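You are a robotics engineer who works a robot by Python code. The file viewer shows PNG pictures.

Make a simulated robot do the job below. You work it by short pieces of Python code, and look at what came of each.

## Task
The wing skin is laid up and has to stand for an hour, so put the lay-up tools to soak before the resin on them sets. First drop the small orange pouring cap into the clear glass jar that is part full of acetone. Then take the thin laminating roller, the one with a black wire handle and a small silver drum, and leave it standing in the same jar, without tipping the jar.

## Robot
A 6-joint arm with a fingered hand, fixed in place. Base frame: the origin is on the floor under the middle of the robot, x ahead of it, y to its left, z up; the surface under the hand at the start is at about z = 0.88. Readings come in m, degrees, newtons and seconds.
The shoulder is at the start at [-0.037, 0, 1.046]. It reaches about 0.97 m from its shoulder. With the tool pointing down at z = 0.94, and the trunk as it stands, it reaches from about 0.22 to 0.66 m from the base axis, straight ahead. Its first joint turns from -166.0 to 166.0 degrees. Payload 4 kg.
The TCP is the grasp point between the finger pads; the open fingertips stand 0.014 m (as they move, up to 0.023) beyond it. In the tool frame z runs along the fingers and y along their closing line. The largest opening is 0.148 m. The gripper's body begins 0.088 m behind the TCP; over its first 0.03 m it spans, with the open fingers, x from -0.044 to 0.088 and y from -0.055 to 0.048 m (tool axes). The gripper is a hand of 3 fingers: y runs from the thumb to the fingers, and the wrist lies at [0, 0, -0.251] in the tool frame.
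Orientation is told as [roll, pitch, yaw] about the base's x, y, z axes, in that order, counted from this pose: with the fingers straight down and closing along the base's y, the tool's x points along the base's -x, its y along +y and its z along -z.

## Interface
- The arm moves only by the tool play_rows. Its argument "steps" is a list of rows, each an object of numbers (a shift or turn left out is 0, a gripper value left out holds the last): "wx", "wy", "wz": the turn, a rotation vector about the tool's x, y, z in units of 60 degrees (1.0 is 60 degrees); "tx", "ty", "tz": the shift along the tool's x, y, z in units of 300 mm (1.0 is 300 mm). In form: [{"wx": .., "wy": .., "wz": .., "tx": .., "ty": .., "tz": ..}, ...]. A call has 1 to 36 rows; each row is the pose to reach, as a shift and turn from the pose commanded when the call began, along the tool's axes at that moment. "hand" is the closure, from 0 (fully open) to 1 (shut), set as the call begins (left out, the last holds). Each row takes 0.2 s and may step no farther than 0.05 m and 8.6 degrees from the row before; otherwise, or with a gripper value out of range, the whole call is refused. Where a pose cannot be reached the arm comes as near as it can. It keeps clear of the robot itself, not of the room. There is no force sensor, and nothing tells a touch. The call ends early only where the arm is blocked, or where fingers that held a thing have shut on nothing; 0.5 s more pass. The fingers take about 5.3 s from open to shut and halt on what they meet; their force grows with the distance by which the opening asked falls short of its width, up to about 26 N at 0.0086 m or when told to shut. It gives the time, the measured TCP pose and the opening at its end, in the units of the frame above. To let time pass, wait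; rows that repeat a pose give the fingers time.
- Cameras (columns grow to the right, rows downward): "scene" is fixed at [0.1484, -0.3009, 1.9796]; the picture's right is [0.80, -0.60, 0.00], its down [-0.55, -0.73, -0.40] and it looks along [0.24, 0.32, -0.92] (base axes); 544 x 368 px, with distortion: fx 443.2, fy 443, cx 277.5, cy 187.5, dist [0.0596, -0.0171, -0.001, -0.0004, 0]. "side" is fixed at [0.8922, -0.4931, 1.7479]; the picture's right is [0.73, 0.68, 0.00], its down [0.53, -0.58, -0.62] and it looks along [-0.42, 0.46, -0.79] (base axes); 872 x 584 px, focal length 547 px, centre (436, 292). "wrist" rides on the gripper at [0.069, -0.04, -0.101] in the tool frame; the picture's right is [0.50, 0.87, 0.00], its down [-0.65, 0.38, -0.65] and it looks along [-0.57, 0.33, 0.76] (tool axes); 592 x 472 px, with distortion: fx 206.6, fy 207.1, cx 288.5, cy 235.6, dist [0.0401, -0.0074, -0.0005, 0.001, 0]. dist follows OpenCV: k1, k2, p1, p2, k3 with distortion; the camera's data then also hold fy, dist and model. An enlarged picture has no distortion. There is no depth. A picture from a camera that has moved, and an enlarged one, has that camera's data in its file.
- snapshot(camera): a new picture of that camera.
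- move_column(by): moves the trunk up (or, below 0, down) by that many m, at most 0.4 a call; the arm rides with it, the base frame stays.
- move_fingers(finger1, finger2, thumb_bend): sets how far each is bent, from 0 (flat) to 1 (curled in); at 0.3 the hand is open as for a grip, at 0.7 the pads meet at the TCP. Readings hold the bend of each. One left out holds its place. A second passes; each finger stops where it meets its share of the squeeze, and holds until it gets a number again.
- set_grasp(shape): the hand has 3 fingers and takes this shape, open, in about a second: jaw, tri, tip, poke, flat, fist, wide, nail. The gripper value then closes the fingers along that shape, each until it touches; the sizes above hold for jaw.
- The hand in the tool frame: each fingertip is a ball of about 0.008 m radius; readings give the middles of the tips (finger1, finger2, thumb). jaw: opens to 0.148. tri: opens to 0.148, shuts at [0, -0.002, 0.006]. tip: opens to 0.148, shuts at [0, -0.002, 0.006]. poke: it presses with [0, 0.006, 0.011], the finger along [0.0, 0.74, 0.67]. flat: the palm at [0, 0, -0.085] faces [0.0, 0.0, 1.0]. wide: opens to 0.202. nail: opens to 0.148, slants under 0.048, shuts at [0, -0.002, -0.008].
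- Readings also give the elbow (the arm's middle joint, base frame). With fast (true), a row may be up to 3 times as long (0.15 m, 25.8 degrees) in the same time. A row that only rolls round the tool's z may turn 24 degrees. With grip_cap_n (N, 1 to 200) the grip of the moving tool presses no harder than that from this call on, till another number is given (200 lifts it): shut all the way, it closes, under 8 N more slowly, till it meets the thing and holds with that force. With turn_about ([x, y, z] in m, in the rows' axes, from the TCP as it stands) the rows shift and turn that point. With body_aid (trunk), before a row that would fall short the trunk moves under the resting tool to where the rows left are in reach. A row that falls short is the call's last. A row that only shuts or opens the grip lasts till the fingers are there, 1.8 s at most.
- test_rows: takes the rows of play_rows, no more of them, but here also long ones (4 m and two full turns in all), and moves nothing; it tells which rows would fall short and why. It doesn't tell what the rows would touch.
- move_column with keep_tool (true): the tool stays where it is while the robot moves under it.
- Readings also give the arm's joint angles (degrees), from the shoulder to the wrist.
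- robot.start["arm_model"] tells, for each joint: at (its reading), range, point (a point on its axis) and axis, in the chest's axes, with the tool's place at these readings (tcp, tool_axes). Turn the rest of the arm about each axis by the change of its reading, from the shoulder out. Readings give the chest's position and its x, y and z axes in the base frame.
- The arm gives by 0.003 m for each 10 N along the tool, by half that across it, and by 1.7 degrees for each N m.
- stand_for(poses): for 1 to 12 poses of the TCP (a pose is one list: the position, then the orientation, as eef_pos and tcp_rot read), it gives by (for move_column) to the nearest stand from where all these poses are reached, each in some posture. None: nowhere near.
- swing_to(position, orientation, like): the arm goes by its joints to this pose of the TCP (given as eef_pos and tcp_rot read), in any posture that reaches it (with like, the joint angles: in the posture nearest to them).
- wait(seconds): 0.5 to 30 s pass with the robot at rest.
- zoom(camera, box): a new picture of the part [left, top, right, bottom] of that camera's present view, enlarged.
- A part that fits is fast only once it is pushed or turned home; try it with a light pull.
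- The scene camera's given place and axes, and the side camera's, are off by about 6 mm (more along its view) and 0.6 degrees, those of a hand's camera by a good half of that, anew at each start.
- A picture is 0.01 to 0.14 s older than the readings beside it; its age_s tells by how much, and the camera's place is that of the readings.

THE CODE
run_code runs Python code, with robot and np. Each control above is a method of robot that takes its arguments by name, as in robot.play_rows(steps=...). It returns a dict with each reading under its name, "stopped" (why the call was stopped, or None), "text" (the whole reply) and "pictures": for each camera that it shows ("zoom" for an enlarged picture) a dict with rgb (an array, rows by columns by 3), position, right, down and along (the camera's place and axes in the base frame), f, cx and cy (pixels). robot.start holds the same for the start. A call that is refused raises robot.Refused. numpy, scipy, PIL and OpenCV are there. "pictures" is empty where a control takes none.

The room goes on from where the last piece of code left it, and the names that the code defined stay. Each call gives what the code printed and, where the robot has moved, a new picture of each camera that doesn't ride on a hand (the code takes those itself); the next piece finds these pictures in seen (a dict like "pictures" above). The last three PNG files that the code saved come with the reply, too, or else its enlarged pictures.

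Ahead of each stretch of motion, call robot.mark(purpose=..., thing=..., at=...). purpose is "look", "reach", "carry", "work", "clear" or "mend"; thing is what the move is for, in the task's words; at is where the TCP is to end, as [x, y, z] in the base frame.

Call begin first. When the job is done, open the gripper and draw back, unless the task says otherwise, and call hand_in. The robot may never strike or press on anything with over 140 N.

Request:
begin()

```text
The code runs in /workdir/runs/start0.
time_s: 0.0
eef_pos: [0.4389, 0.0651, 1.289]
tcp_rot: [0.0, -0.1, 0.0]
gripper_width: 0.1479
shape: jaw
bend: [0.3, 0.3, 0.3]
fingertips: [[0.0705, 0.0408, 0.0056], [-0.0706, 0.0401, 0.0062], [0.0002, -0.0828, 0.0063]]
joint angles: [-9.7, 11.1, 0.0, 47.9, -1.9, 110.7, -81.1]
elbow: [0.1325, 0.017, 1.3814]
trunk travel left (down, up): [-0.198, 0.119]
chest position: [-0.0668, -0.0, 1.0511]
chest axes: [[0.9837, 0.0, -0.1797], [0.0, 1.0, 0.0], [0.1797, 0.0, 0.9837]]
at 0 s; pictures: scene, side
```

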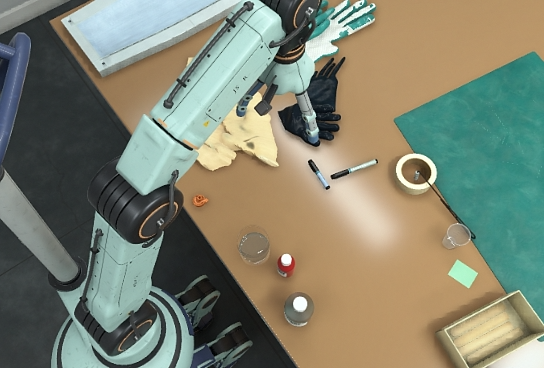

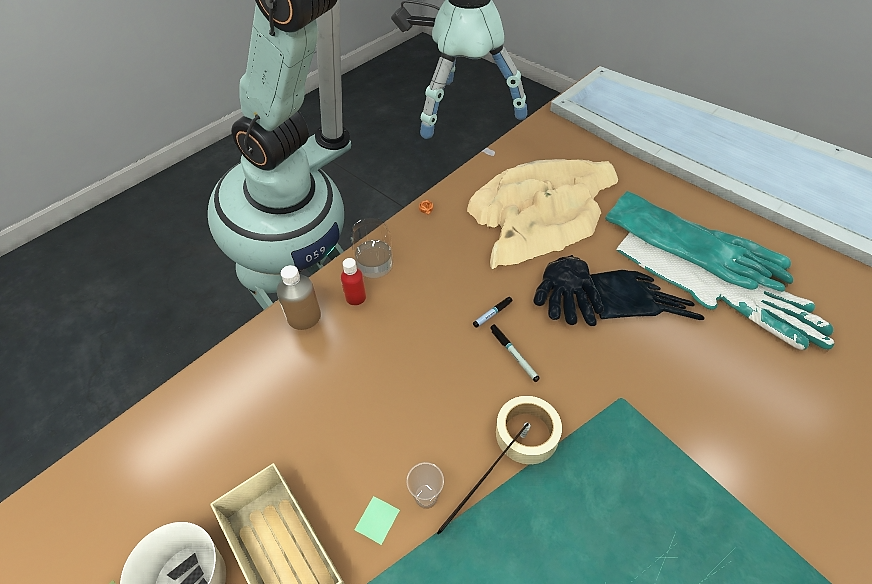

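```python
print(robot.start.keys())
print(robot.start['arm_model'])
for k,p in robot.start['pictures'].items():
    print(k,{a:b for a,b in p.items() if a!='rgb'})
from PIL import Image
z1=robot.zoom(camera='side',box=[390,380,600,550])
z2=robot.zoom(camera='side',box=[330,180,460,310])
z3=robot.zoom(camera='scene',box=[385,140,495,260])
for z in (z1,z2,z3):
    p=z['pictures']['zoom']; print(p['rgb'].shape,{a:b for a,b in p.items() if a!='rgb'})
```

```text
dict_keys(['stopped', 'text', 'time_s', 'eef_pos', 'tcp_rot', 'gripper_width', 'shape', 'bend', 'fingertips', 'joint angles', 'elbow', 'trunk travel left (down, up)', 'chest position', 'chest axes', 'pictures', 'arm_model'])
{'at': [-9.68, 11.09, 0.0, 47.91, -1.86, 110.75, -81.14], 'range': [[-164.0, 164.0], [-84.0, 118.0], [0.0, 0.0], [2.0, 147.0], [-164.0, 164.0], [-115.0, 115.0], [-172.0, 172.0]], 'point': [[0.03, 0.0, -0.1675], [0.03, 0.0, 0.0], [0.0513, 0.0036, 0.1102], [0.1378, 0.0184, 0.3601], [0.2119, 0.031, 0.4496], [0.4105, 0.0649, 0.5707], [0.4231, 0.0649, 0.5018]], 'axis': [[0.0, 0.0, -1.0], [-0.1681, 0.9858, 0.0], [0.0, 0.0, 0.0], [-0.1681, 0.9858, 0.0], [0.845, 0.1441, 0.5151], [-0.1515, 0.9881, -0.0278], [0.1804, 0.0, -0.9836]], 'slides': [False, False, False, False, False, False, False], 'tcp': [0.4557, 0.0649, 0.3241], 'tool_axes': [[-0.9836, 0.0001, -0.1804], [0.0001, 1.0, 0.0], [0.1804, 0.0, -0.9836]]}
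scene {'position': array([ 0.1484, -0.3009,  1.9796]), 'right': array([ 0.7988, -0.6015,  0.    ]), 'down': array([-0.5509, -0.7316, -0.4015]), 'along': array([ 0.2415,  0.3207, -0.9159]), 'f': 443.2, 'cx': 277.5, 'cy': 187.5, 'fy': 443.0, 'dist': array([ 0.0596, -0.0171, -0.001 , -0.0004,  0.    ]), 'model': 'radial', 'age_s': 0.078}
wrist {'position': array([0.372 , 0.0231, 1.3895]), 'right': array([-0.5001,  0.8661,  0.001 ]), 'down': array([0.6546, 0.3773, 0.6551]), 'along': array([ 0.5669,  0.3281, -0.7555]), 'f': 206.6, 'cx': 288.5, 'cy': 235.6, 'fy': 207.1, 'dist': array([ 0.0401, -0.0074, -0.0005,  0.001 ,  0.    ]), 'model': 'radial', 'age_s': 0.09}
side {'position': array([ 0.8922, -0.4931,  1.7479]), 'right': array([0.7348, 0.6782, 0.    ]), 'down': array([ 0.5325, -0.5769, -0.6193]), 'along': array([-0.42  ,  0.4551, -0.7851]), 'f': 547.3, 'cx': 436.0, 'cy': 292.0, 'age_s': 0.093}
(584, 872, 3) {'position': array([ 0.8922, -0.4931,  1.7479]), 'right': array([0.7348, 0.6782, 0.    ]), 'down': array([ 0.5325, -0.5769, -0.6193]), 'along': array([-0.42  ,  0.4551, -0.7851]), 'f': 1880.2, 'cx': 233.3, 'cy': -302.3, 'age_s': 0.093}
(584, 872, 3) {'position': array([ 0.8922, -0.4931,  1.7479]), 'right': array([0.7348, 0.6782, 0.    ]), 'down': array([ 0.5325, -0.5769, -0.6193]), 'along': array([-0.42  ,  0.4551, -0.7851]), 'f': 2458.7, 'cx': 620.2, 'cy': 503.1, 'age_s': 0.093}
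(371, 544, 3) {'position': array([ 0.1484, -0.3009,  1.9796]), 'right': array([ 0.7988, -0.6015,  0.    ]), 'down': array([-0.5509, -0.7316, -0.4015]), 'along': array([ 0.2415,  0.3207, -0.9159]), 'f': 1376.2, 'cx': -227.8, 'cy': 146.7, 'age_s': 0.078}
at 0 s; pictures: 002_zoom.png, 003_zoom.png, 004_zoom.png
```

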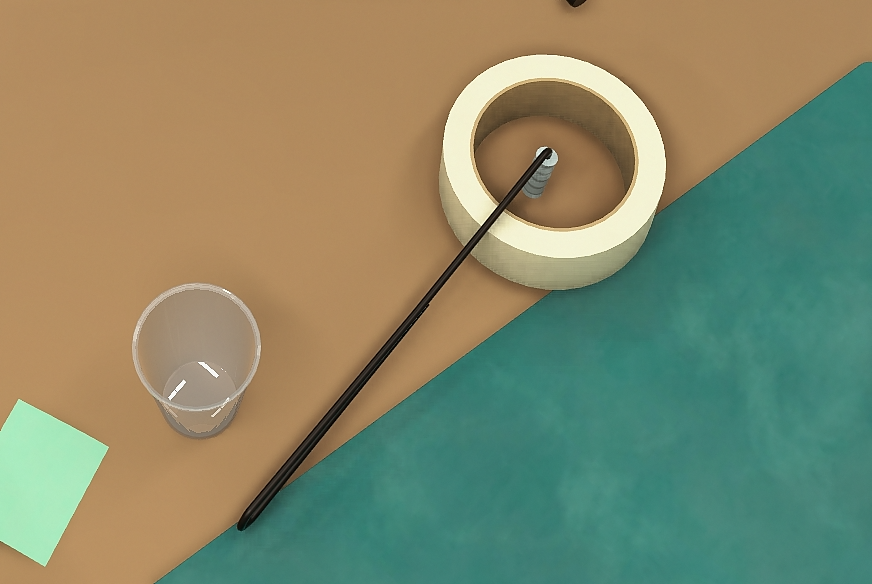

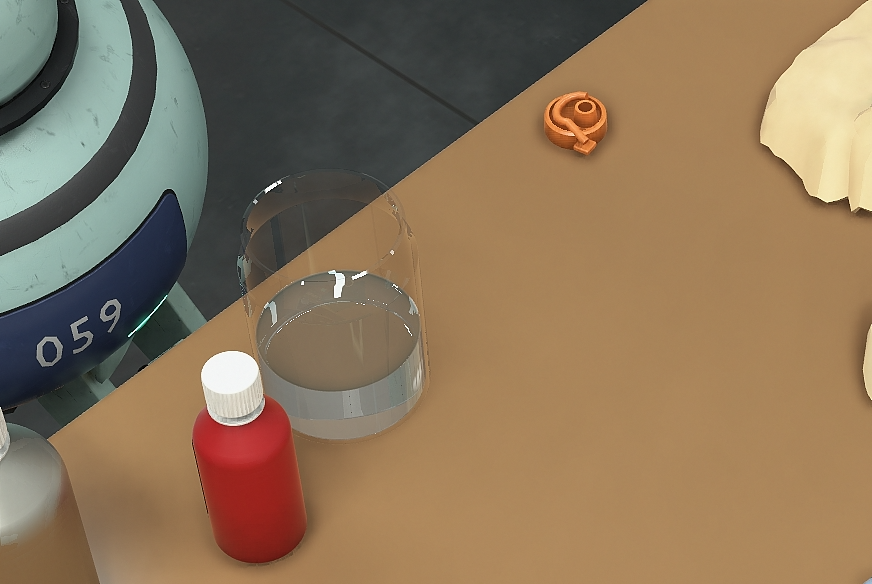

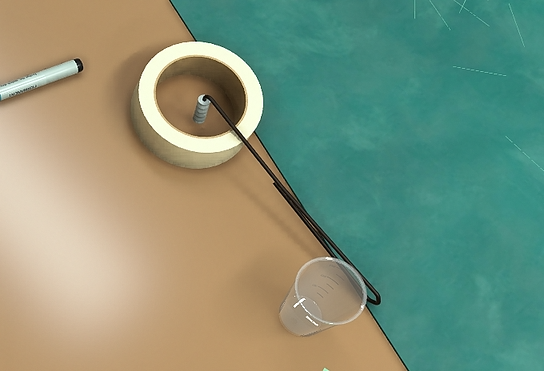

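```python
import cv2
from scipy.spatial.transform import Rotation as Rot
def zoom(cam,box,name=None):
    p=robot.zoom(camera=cam,box=box)['pictures']['zoom']
    return p
def ray(p,u,v):
    if 'dist' in p and p.get('dist') is not None:
        K=np.array([[p['f'],0,p['cx']],[0,p.get('fy',p['f']),p['cy']],[0,0,1]])
        x,y=cv2.undistortPoints(np.array([[[u,v]]],float),K,np.array(p['dist']))[0,0]
    else:
        x=(u-p['cx'])/p['f']; y=(v-p['cy'])/p.get('fy',p['f'])
    d=np.array(p['along'])+x*np.array(p['right'])+y*np.array(p['down'])
    return np.array(p['position']),d/np.linalg.norm(d)
def onz(p,u,v,z):
    o,d=ray(p,u,v); return o+d*(z-o[2])/d[2]
def tri(*obs):
    A=np.zeros((3,3));b=np.zeros(3);R=[]
    for p,u,v in obs:
        o,d=ray(p,u,v);M=np.eye(3)-np.outer(d,d);A+=M;b+=M@o;R.append((o,M))
    x=np.linalg.solve(A,b)
    return x,[float(np.linalg.norm(M@(x-o))) for o,M in R]
def proj(p,X):
    X=np.atleast_2d(X)-np.array(p['position'])
    c=np.stack([X@np.array(p['right']),X@np.array(p['down']),X@np.array(p['along'])],1)
    K=np.array([[p['f'],0,p['cx']],[0,p.get('fy',p['f']),p['cy']],[0,0,1]])
    dist=np.array(p['dist']) if p.get('dist') is not None else np.zeros(5)
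    return cv2.projectPoints(c,np.zeros(3),np.zeros(3),K,dist)[0][:,0]
def save(p,name,s=1):
    im=Image.fromarray(np.asarray(p['rgb'] if isinstance(p,dict) else p).astype(np.uint8))
    if s!=1: im=im.resize((int(im.width*s),int(im.height*s)),Image.LANCZOS)
    im.save(name)
sideRoll=z1['pictures']['zoom']; sideJar=z2['pictures']['zoom']; sceneRoll=z3['pictures']['zoom']
sceneJar=zoom('scene',[210,215,300,276]); sceneCap=zoom('scene',[170,181,230,221]); sideCap=zoom('side',[397,187,457,227])
save(sceneJar,'a.png',2);save(sceneCap,'b.png',2);save(sideCap,'c.png')
```

```text
at 0 s; pictures: a.png, b.png, c.png
```

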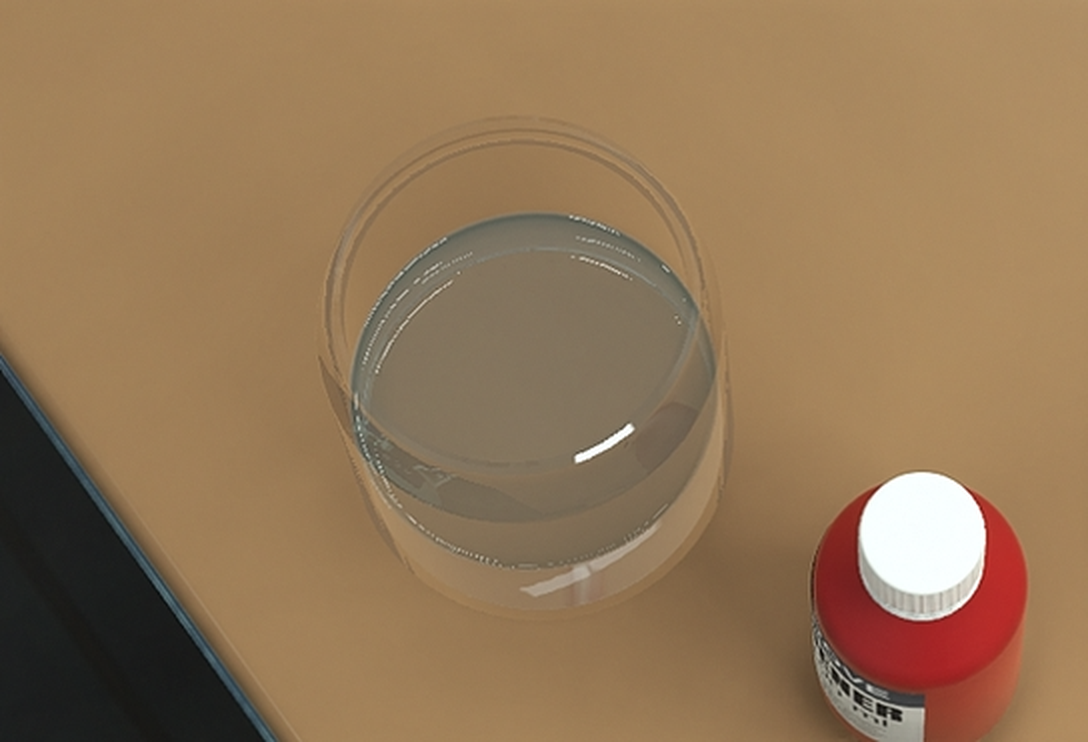

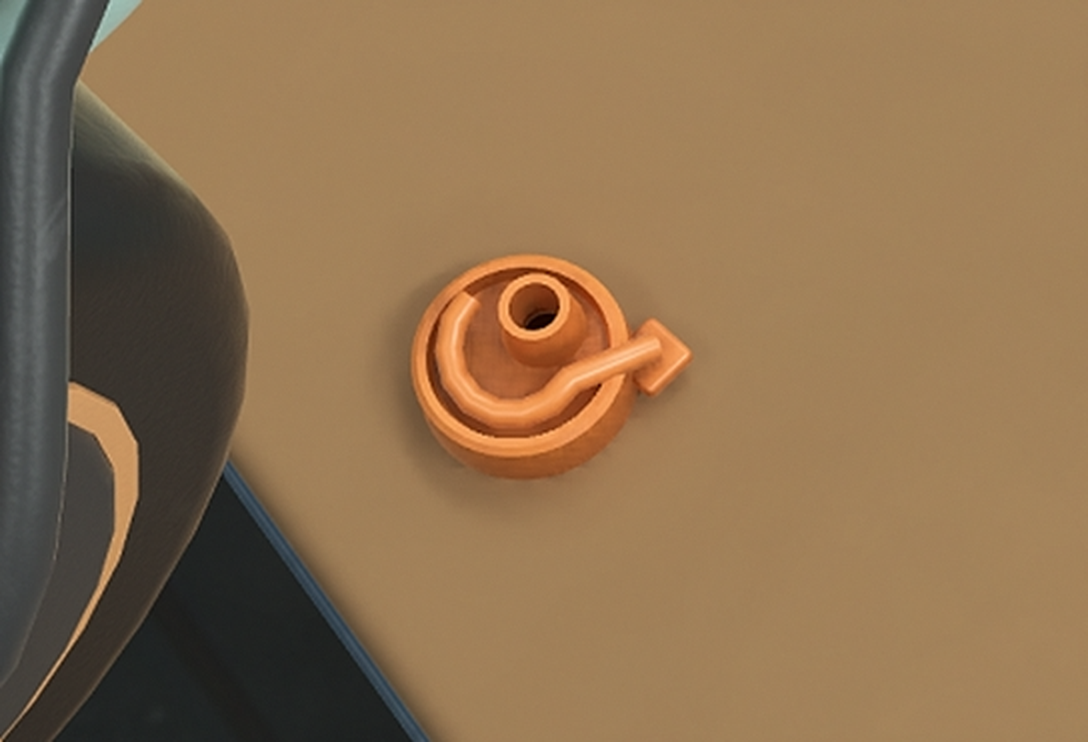

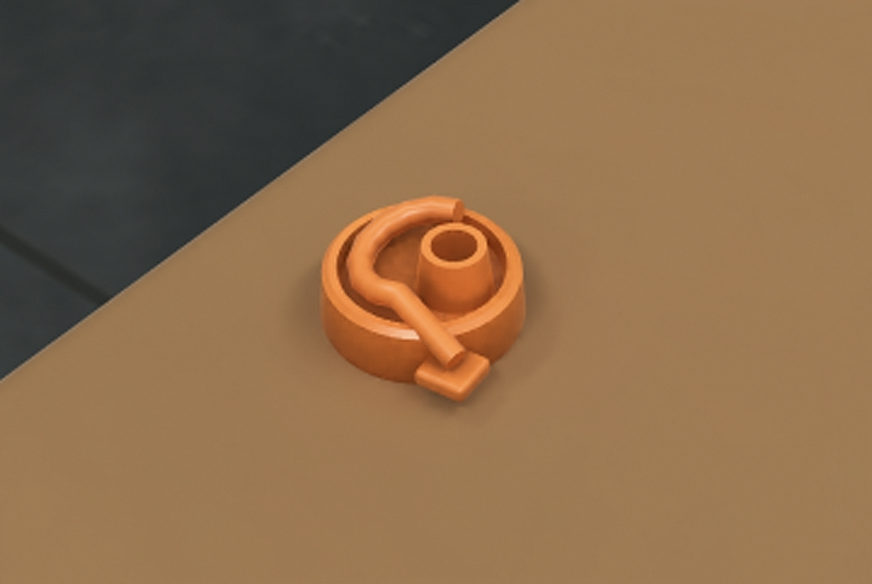

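```python
print('spout',tri((sceneCap,534/2,305/2),(sideCap,454,244)))
print('tab corner',tri((sceneCap,690/2,354/2),(sideCap,460,394)))
print('ring centre',tri((sceneCap,520/2,354/2),(sideCap,423,271)))
print('red cap top',tri((sceneJar,922/2,533/2),(sideJar,230,372)))
print('jar rim',tri((sceneJar,517/2,298/2),(sideJar,322,228)))
print('jar liquid',tri((sceneJar,533/2,388/2),(sideJar,338,330)))
print('drum top',tri((sceneRoll,204,99),(sideRoll,547,156)))
print('drum bot',tri((sceneRoll,199,119),(sideRoll,534,189)))
print('handle end',tri((sceneRoll,378,303),(sideRoll,241,527)))
print('tape top',tri((sceneRoll,201,96),(sideRoll,554,155)))
print('cup top',tri((sceneRoll,331,291),(sideRoll,197,346)))
S=robot.start['pictures']
print('mat corner',tri((S['scene'],394,120),(S['side'],622,398)))
print('note corner',tri((S['scene'],458,260),(S['side'],374,496)))
w0=robot.snapshot(camera='wrist')['pictures']['wrist']
save(w0,'a.png',2)
```

```text
spout (array([0.25182177, 0.17686062, 0.8980206 ]), [0.0016769864743578686, 0.0016769864743579183])
tab corner (array([0.26693473, 0.16192451, 0.88621315]), [0.0016557551075339885, 0.0016557551075339922])
ring centre (array([0.24674323, 0.17500995, 0.89040131]), [0.001652025768012846, 0.0016520257680128147])
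red cap top (array([ 0.3191604 , -0.10822609,  0.98493108]), [0.0011232241120190652, 0.0011232241120191])
jar rim (array([ 0.28500649, -0.02452248,  0.9834919 ]), [0.0013757726303178005, 0.0013757726303179093])
jar liquid (array([ 0.28555982, -0.02361726,  0.91748393]), [0.0014094875023739346, 0.0014094875023739457])
drum top (array([ 0.74518511, -0.11747666,  0.92638122]), [0.0003043017997892809, 0.0003043017997893738])
drum bot (array([ 0.74528108, -0.12281368,  0.89712954]), [0.0005975838939214146, 0.0005975838939214185])
handle end (array([ 0.7456613 , -0.33059484,  0.89783242]), [0.0009243027938243646, 0.0009243027938244532])
tape top (array([ 0.74678016, -0.11343175,  0.92341758]), [0.00036502552872446915, 0.0003650255287243906])
cup top (array([ 0.69274618, -0.30048866,  0.95374036]), [0.0007173945008369745, 0.0007173945008367943])
mat corner (array([0.82835863, 0.04896556, 0.89138646]), [0.0009197409957830841, 0.0009197409957831024])
note corner (array([ 0.65056365, -0.35323076,  0.93526023]), [0.009504500916391507, 0.009504500916391477])
at 0 s; pictures: a.png
```

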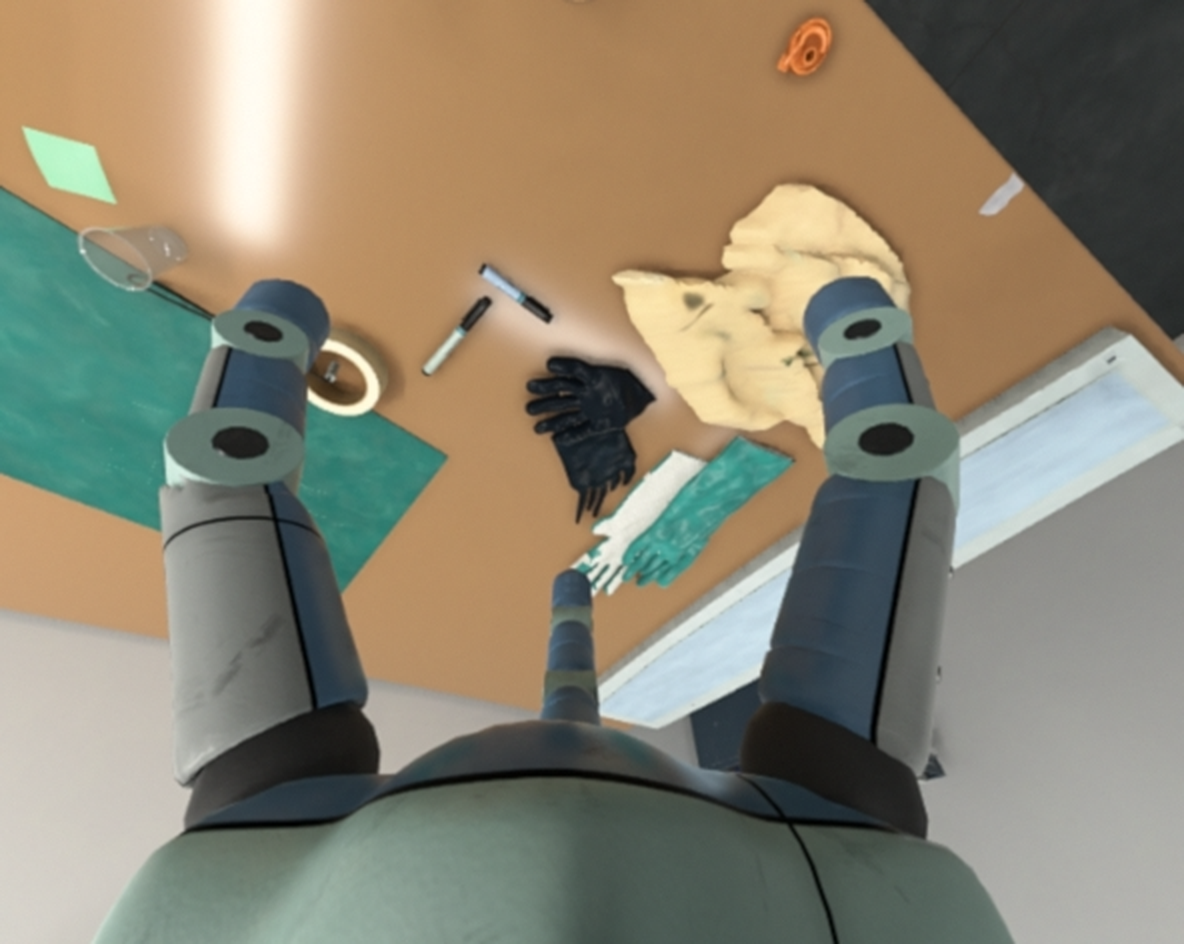

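```python
scR1=zoom('scene',[385,150,465,204]); scR2=zoom('scene',[415,192,495,246]); sdR2=zoom('side',[400,450,535,540]); sdR1=zoom('side',[462,385,597,475])
save(scR1,'a.png',2);save(scR2,'b.png',2);save(np.vstack([sdR1['rgb'],sdR2['rgb']]),'c.png')
```

```text
at 0 s; pictures: a.png, b.png, c.png
```

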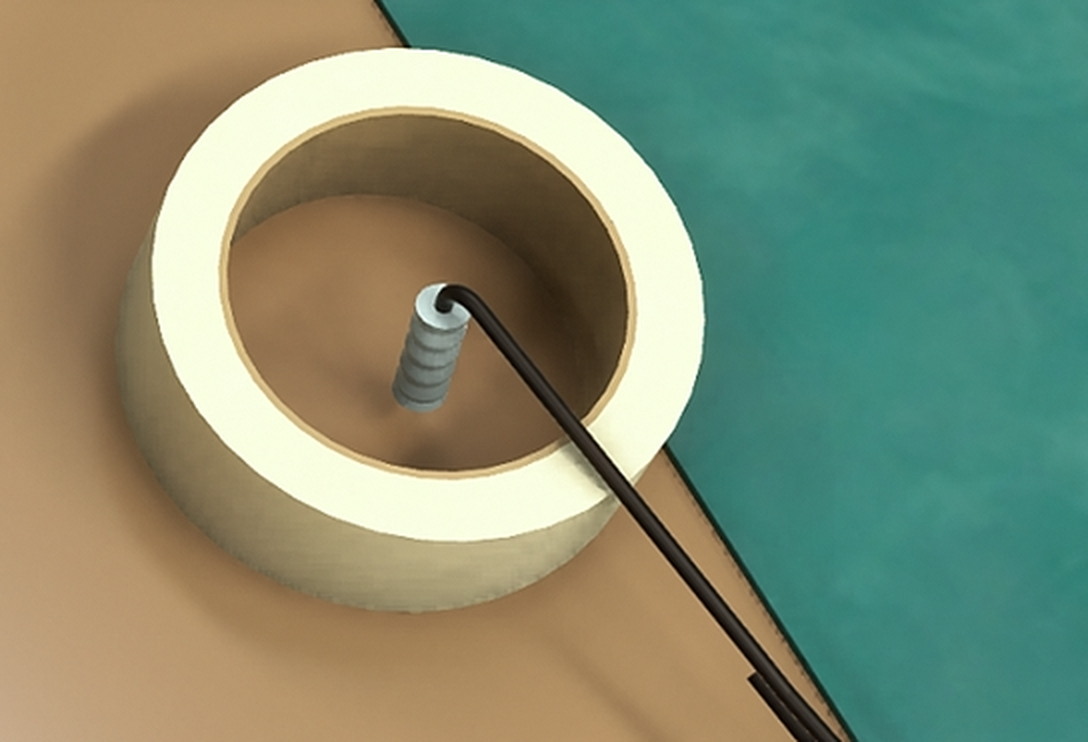

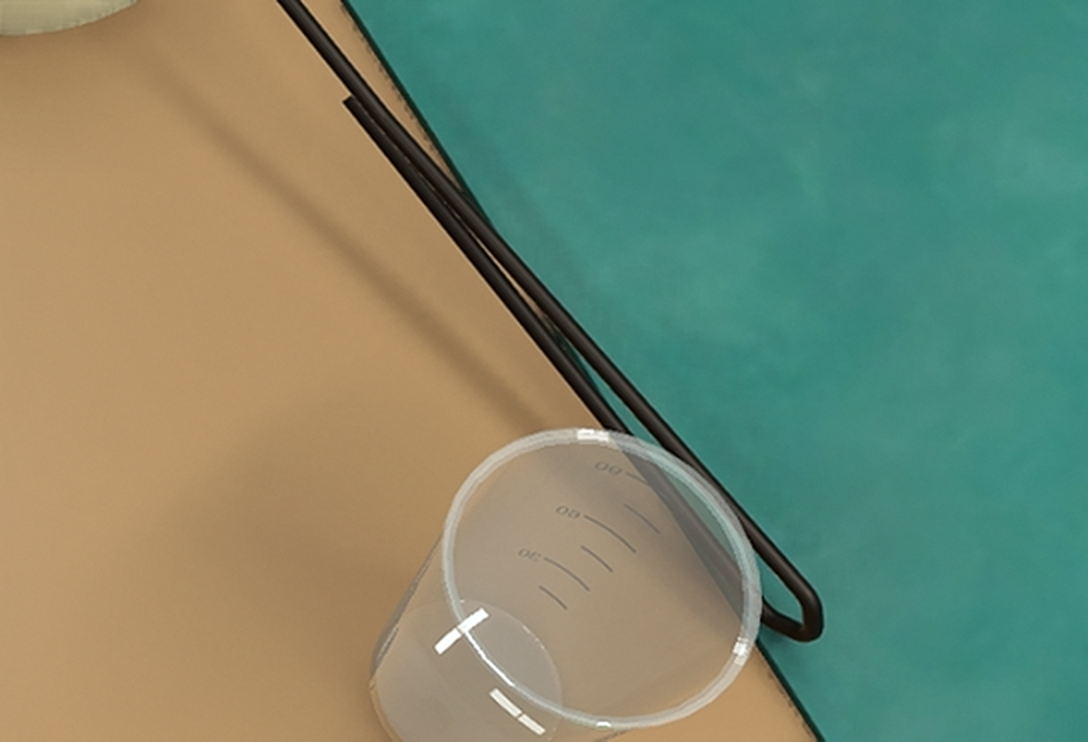

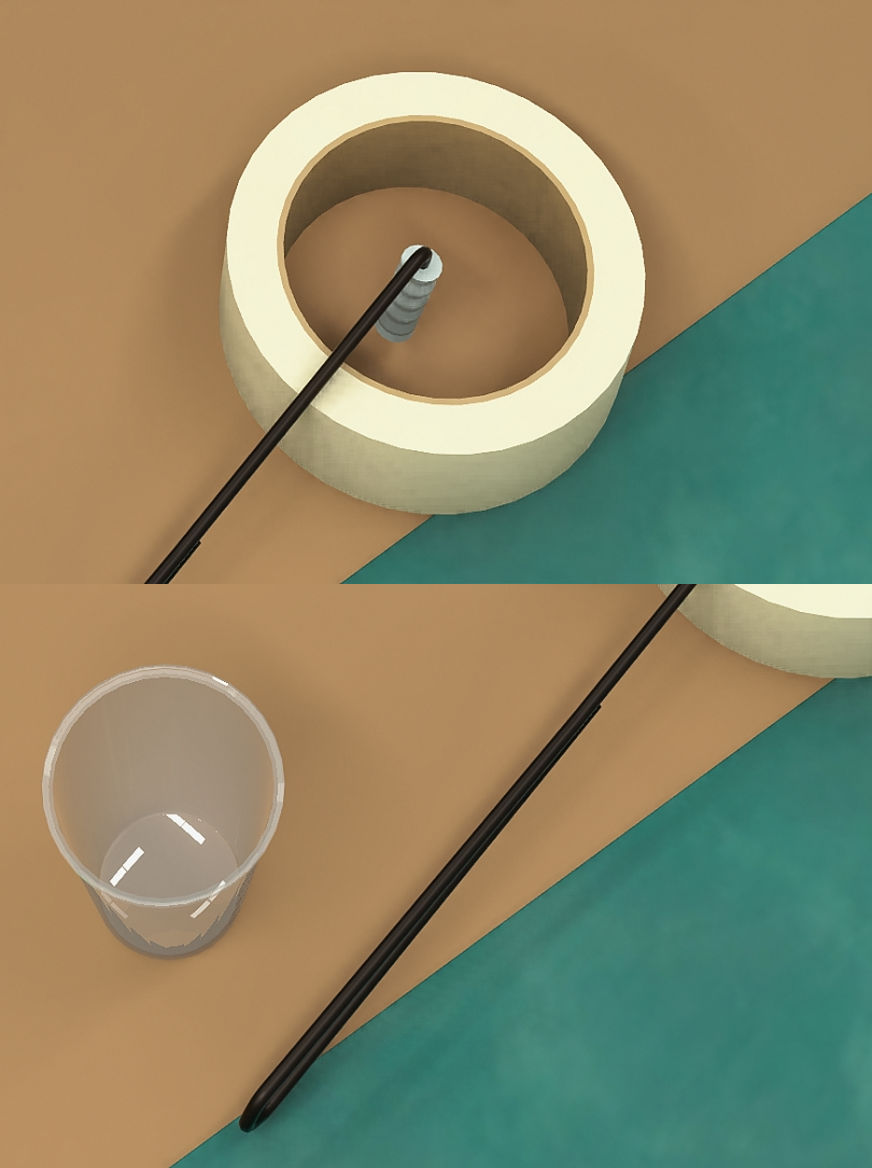

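```python
def R_of(rot):
    return Rot.from_euler('xyz',rot,degrees=True).as_matrix()@np.diag([-1,1,-1.])
def rot_of(R):
    return Rot.from_matrix(R@np.diag([-1,1,-1.])).as_euler('xyz',degrees=True)
st=robot.start
R0=R_of(st['tcp_rot']);p0=np.array(st['eef_pos'])
tips0=p0+np.array(st['fingertips'])@R0.T
print(tips0)
sdH=zoom('side',[400,60,550,160]); scH=zoom('scene',[225,60,360,150])
def mark(p,X,s=1,col=(255,0,0),r=3,img=None):
    im=np.ascontiguousarray(p['rgb']).copy() if img is None else img
    if img is None and s!=1: im=cv2.resize(im,None,fx=s,fy=s,interpolation=cv2.INTER_CUBIC)
    for u,v in proj(p,X):
        if abs(u)<1e4 and abs(v)<1e4: cv2.circle(im,(int(round(u*s)),int(round(v*s))),r,col,-1)
    return im
save(mark(sdH,tips0),'a.png');save(mark(scH,tips0,2),'b.png')
print(proj(sdH,tips0),proj(scH,tips0)*2)
wCap=zoom('wrist',[360,0,450,72]); save(wCap,'c.png',2)
print({a:b for a,b in wCap.items() if a!='rgb'})
```

```text
[[ 0.36840988  0.1059      1.28327696]
 [ 0.50951071  0.1052      1.28292323]
 [ 0.438711   -0.0177      1.28269966]]
[[288.57228306 100.32087736]
 [705.93268007 309.50113416]
 [164.75991728 411.82969092]] [[122.68724531 427.48155182]
 [608.09831344 129.18873231]
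 [698.92909077 643.28137823]]
{'position': array([0.372 , 0.0231, 1.3895]), 'right': array([-0.5001,  0.8661,  0.001 ]), 'down': array([0.6546, 0.3773, 0.6551]), 'along': array([ 0.5669,  0.3281, -0.7555]), 'f': 1408.0, 'cx': -466.1, 'cy': 1541.8, 'age_s': 0.09}
at 0 s; pictures: a.png, b.png, c.png
```

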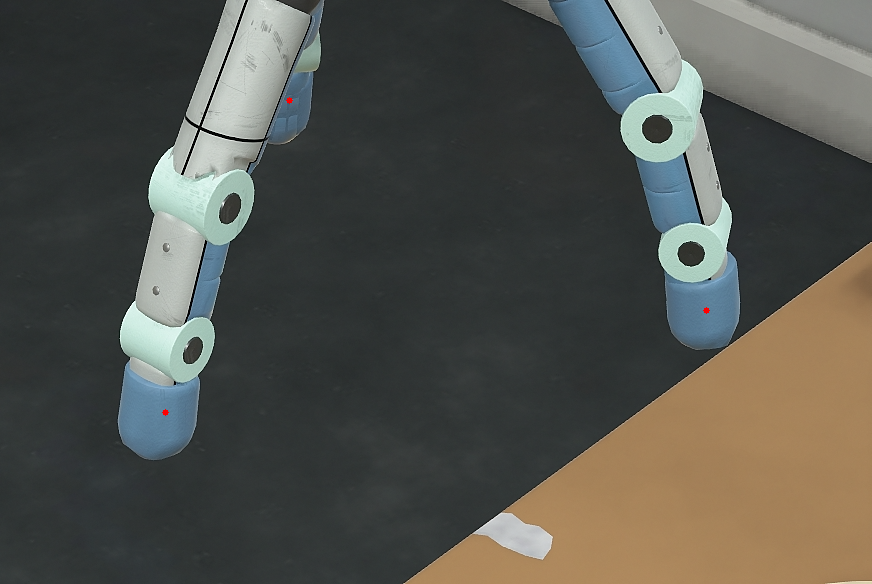

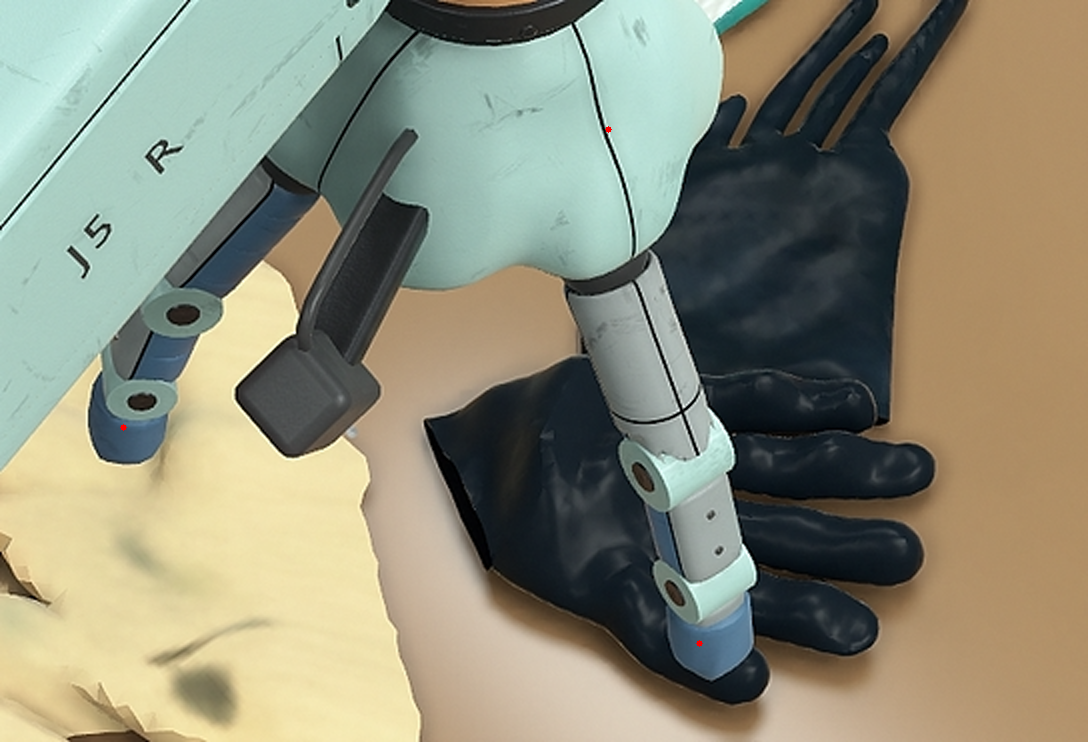

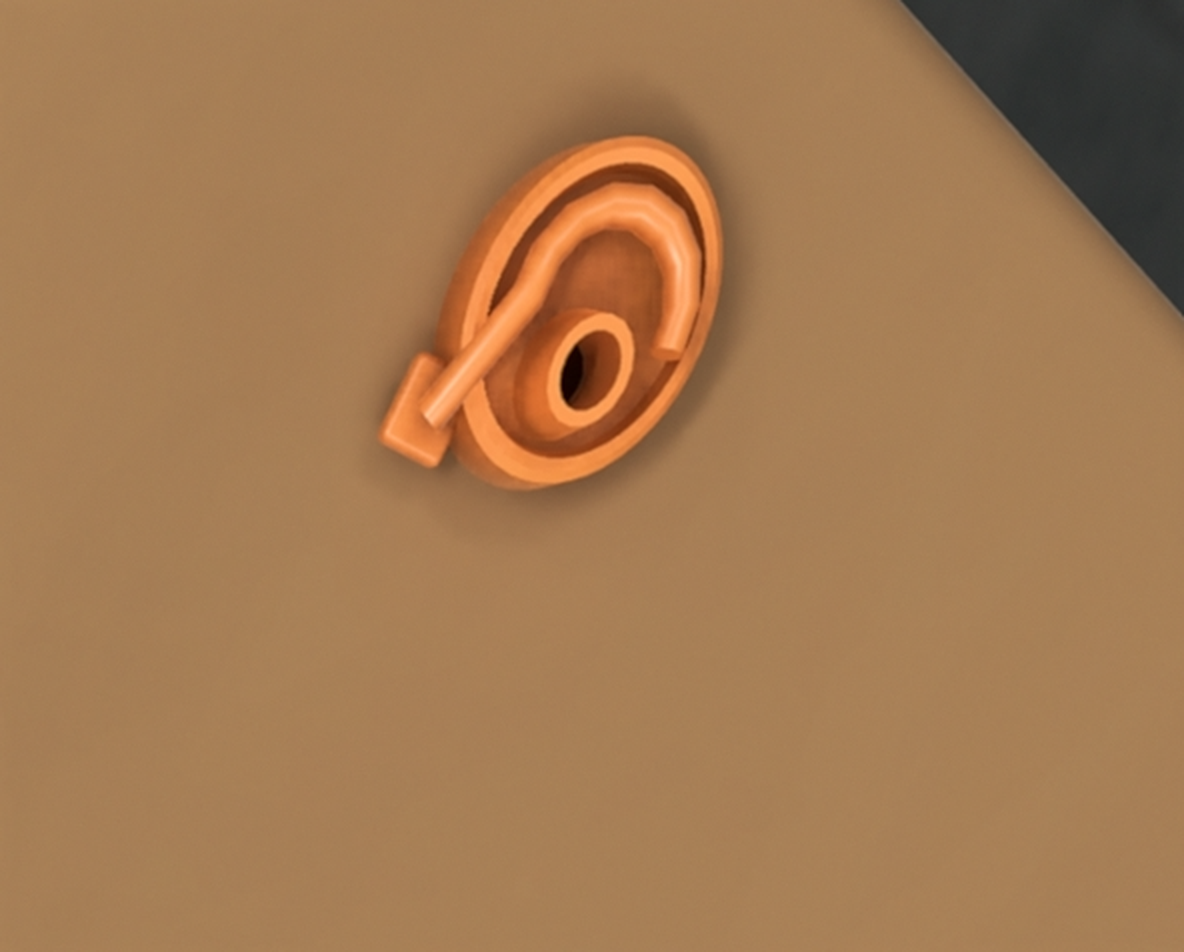

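```python
sdN=zoom('side',[330,485,435,555]); scN=zoom('scene',[425,250,500,300]); wN=zoom('wrist',[0,50,110,138])
save(sdN,'a.png');save(scN,'b.png',2);save(wN,'c.png',2)
```

```text
at 0 s; pictures: a.png, b.png, c.png
```

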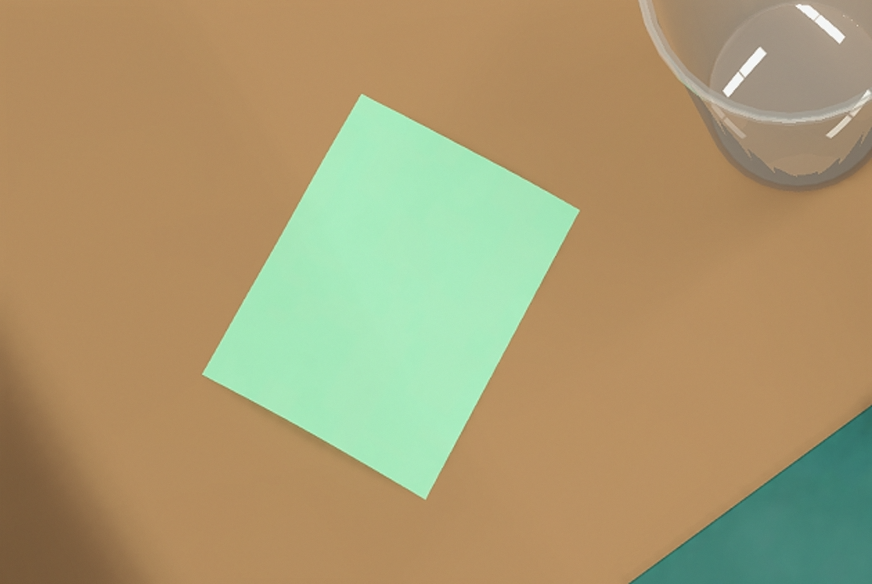

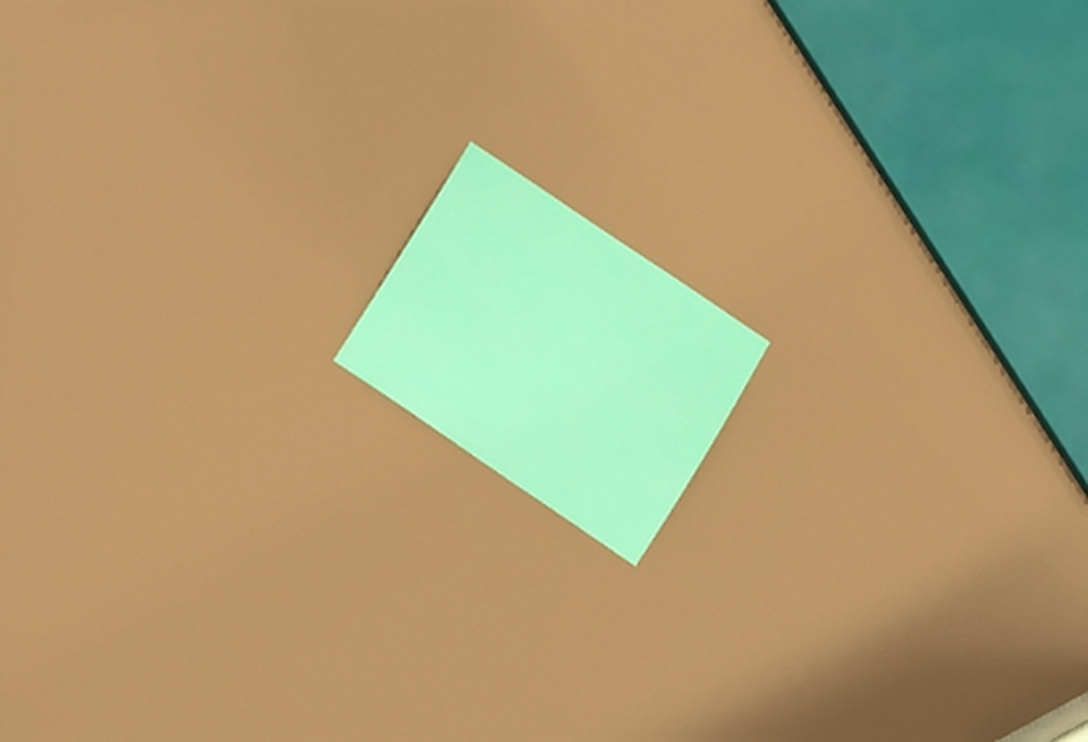

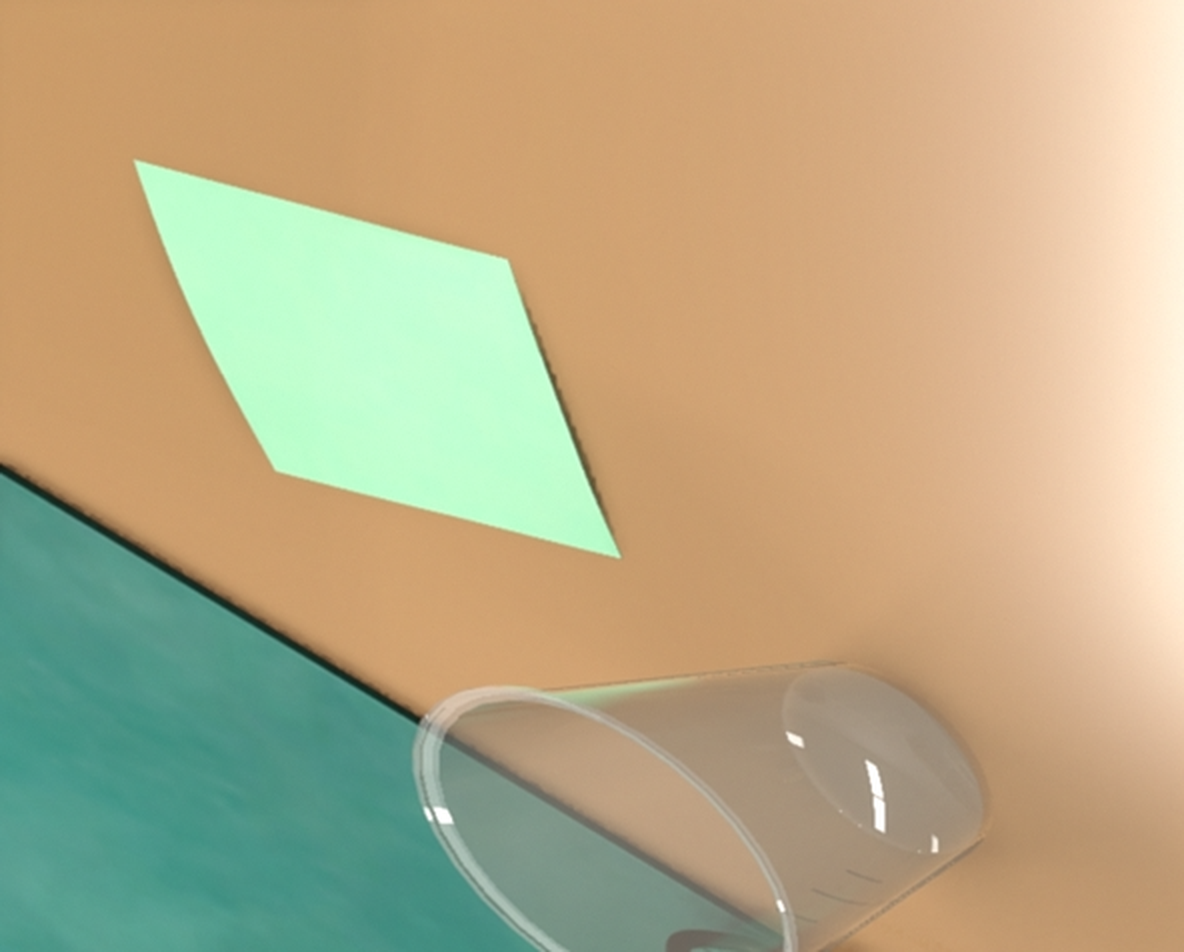

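```python
sdP=zoom('side',[455,288,635,408]); scP=zoom('scene',[290,108,419,194]); wP=zoom('wrist',[170,120,320,240])
save(sdP,'a.png');save(scP,'b.png',2);save(wP,'c.png',2)
```

```text
at 0 s; pictures: a.png, b.png, c.png
```

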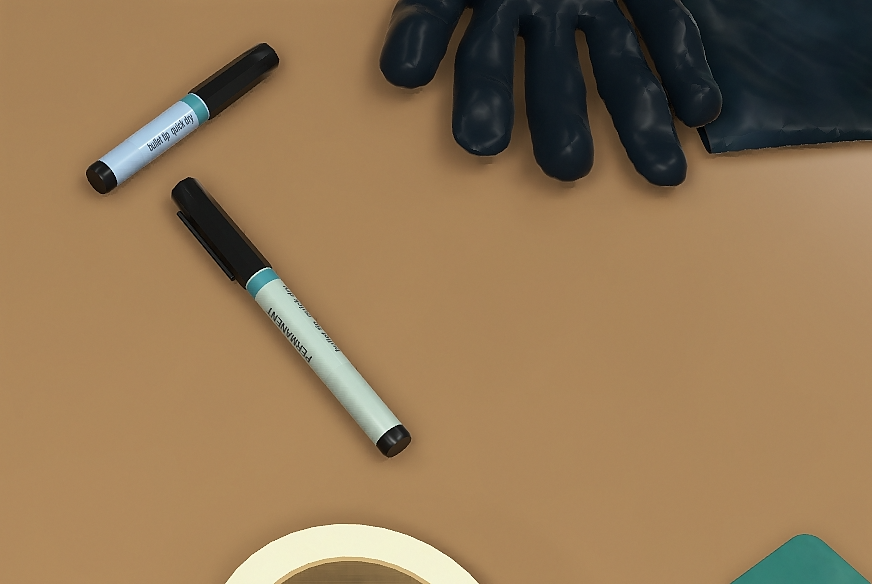

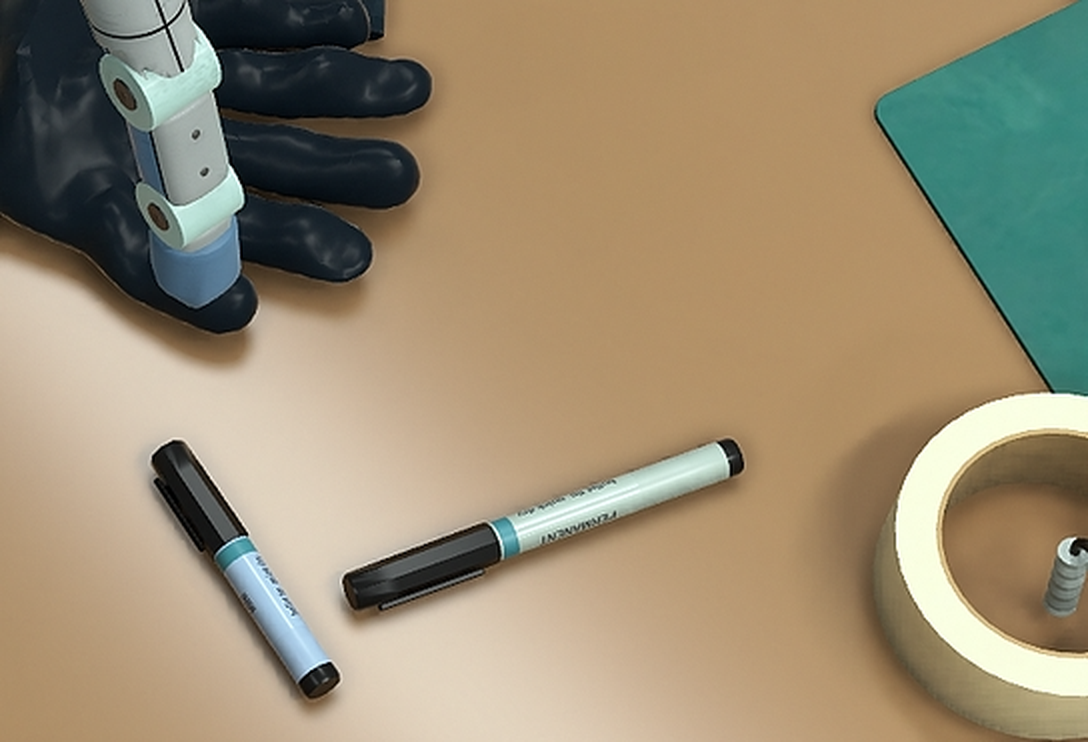

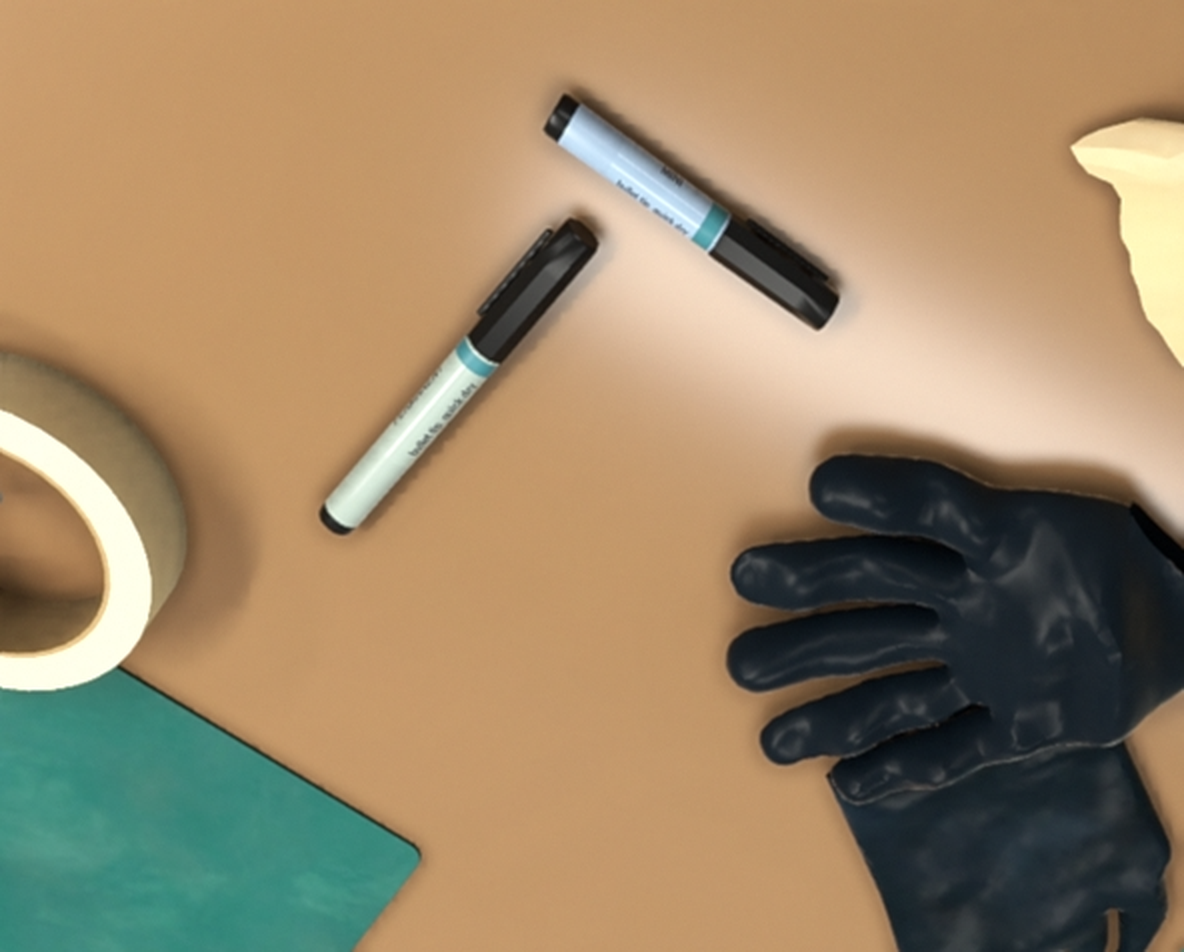

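```python
from scipy.optimize import least_squares
CAM=['scene','side','wrist']
def Cm(p): return np.stack([p['right'],p['down'],p['along']],1).astype(float)
def corr(p,cam,E=None):
    e=(ERR if E is None else E)[CAM.index(cam)]
    C=Cm(p);q=dict(p);q['position']=np.array(p['position'])+C@e[:3]
    C2=C@Rot.from_rotvec(e[3:]).as_matrix();q['right'],q['down'],q['along']=C2.T
    return q
OBS={
'spout':[('scene',sceneCap,534/2,305/2),('side',sideCap,454,244),('wrist',wCap,591/2,370/2)],
'ring':[('scene',sceneCap,520/2,354/2),('side',sideCap,423,271),('wrist',wCap,592/2,310/2)],
'red':[('scene',sceneJar,922/2,533/2),('side',sideJar,230,372)],
'n1':[('scene',scN,334/2,360/2),('side',sdN,361.5,94),('wrist',wN,509/2,260/2)],
'n2':[('scene',scN,470/2,142/2),('side',sdN,580,210),('wrist',wN,621/2,558/2)],
'n3':[('scene',scN,770/2,342/2),('side',sdN,426,499),('wrist',wN,275/2,470/2)],
'n4':[('scene',scN,636/2,566/2),('side',sdN,202,375),('wrist',wN,134/2,159/2)],
'mat':[('scene',scP,877/2,105/2),('side',sdP,805,534),('wrist',wP,419/2,855/2)],
'band1':[('scene',scP,233/2,553/2),('side',sdP,196,108),('wrist',wP,711/2,227/2)],
'band2':[('scene',scP,505/2,538/2),('side',sdP,263,283),('wrist',wP,477/2,357/2)],
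'drumtop':[('scene',scR1,442/2,306/2),('side',sdR1,421.5,263)],
'tape':[('scene',scR1,428/2,293/2),('side',sdR1,436,260)],
'wend':[('scene',scR2,350/2,98/2),('side',sdR2,596,703-584)],
}
KNOWN=[(tips0[2],'side',sdH,158,420),(tips0[1],'side',sdH,702,314),(tips0[2],'scene',scH,711/2,644/2),(tips0[0],'scene',scH,127/2,430/2)]
def res_ray(q,u,v,X):
    return (proj(q,X)[0]-[u,v])/q['f']
def bundle():
    global ERR,PT
    names=list(OBS)
    X0=np.array([tri(*[(p,u,v) for c,p,u,v in OBS[n]])[0] for n in names])
    def f(x):
        E=x[:18].reshape(3,6);zt=x[18];X=x[19:].reshape(-1,3);r=[]
        sig=np.array([[.004,.004,.008,.007,.007,.007]]*2+[[.002,.002,.004,.004,.004,.004]])
        r+=list((E/sig).ravel())
        P=dict(zip(names,X))
        for n in names:
            for c,p,u,v in OBS[n]: r+=list(res_ray(corr(p,c,E),u,v,P[n])/(0.0015 if c=='wrist' else 0.0004))
        for Xk,c,p,u,v in KNOWN: r+=list(res_ray(corr(p,c,E),u,v,Xk)/0.002)
        r+=[(P['n1'][2]-zt-.0005)/.0007,(P['n2'][2]-zt-.0005)/.0007,(P['mat'][2]-zt-.003)/.001,(P['band1'][2]-zt-.0075)/.001,(P['band2'][2]-zt-.0075)/.001,(P['ring'][2]-zt-.012)/.002,(zt-.88)/.005]
        return np.array(r)
    s=least_squares(f,np.r_[np.zeros(18),.88,X0.ravel()],x_scale=.001)
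    ERR=s.x[:18].reshape(3,6);PT=dict(zip(names,s.x[19:].reshape(-1,3)))
    sd=np.sqrt(np.diag(np.linalg.inv(s.jac.T@s.jac)))
    print('cost',s.cost,len(s.fun)-len(s.x),'table',s.x[18],sd[18]);print(ERR.round(4))
    for n,d in zip(names,sd[19:].reshape(-1,3)): print(n,PT[n].round(4),d.round(4))
    return s.x[18]
ZT=bundle()
```

```text
cost 9.776010284117062 45 table 0.8821252550572951 0.002509274377432227
[[ 0.0022 -0.0026  0.0043 -0.0034 -0.0046  0.0001]
 [ 0.0013  0.0005  0.0002  0.0031 -0.0013  0.0063]
 [ 0.0021  0.0004 -0.0041 -0.0004 -0.0002  0.0017]]
spout [0.2497 0.1787 0.8988] [0.0017 0.002  0.003 ]
ring [0.2444 0.1766 0.8918] [0.0017 0.002  0.0029]
red [ 0.317  -0.1065  0.9867] [0.0014 0.0015 0.0022]
n1 [ 0.6288 -0.3536  0.8825] [0.0021 0.0025 0.0025]
n2 [ 0.6739 -0.341   0.8826] [0.0022 0.0025 0.0025]
n3 [ 0.6889 -0.395   0.8828] [0.0023 0.0027 0.0026]
n4 [ 0.6438 -0.4076  0.8824] [0.0022 0.0027 0.0026]
mat [0.8258 0.0523 0.8858] [0.0024 0.002  0.0026]
band1 [0.5461 0.0517 0.8894] [0.0015 0.0016 0.0025]
band2 [0.618  0.0034 0.8903] [0.0017 0.0017 0.0025]
drumtop [ 0.7423 -0.1152  0.9215] [0.0021 0.0019 0.0025]
tape [ 0.7439 -0.1109  0.9185] [0.0021 0.0019 0.0025]
wend [ 0.7424 -0.2038  0.9094] [0.0022 0.0021 0.0025]
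at 0 s; pictures: none, as the robot has not moved
```

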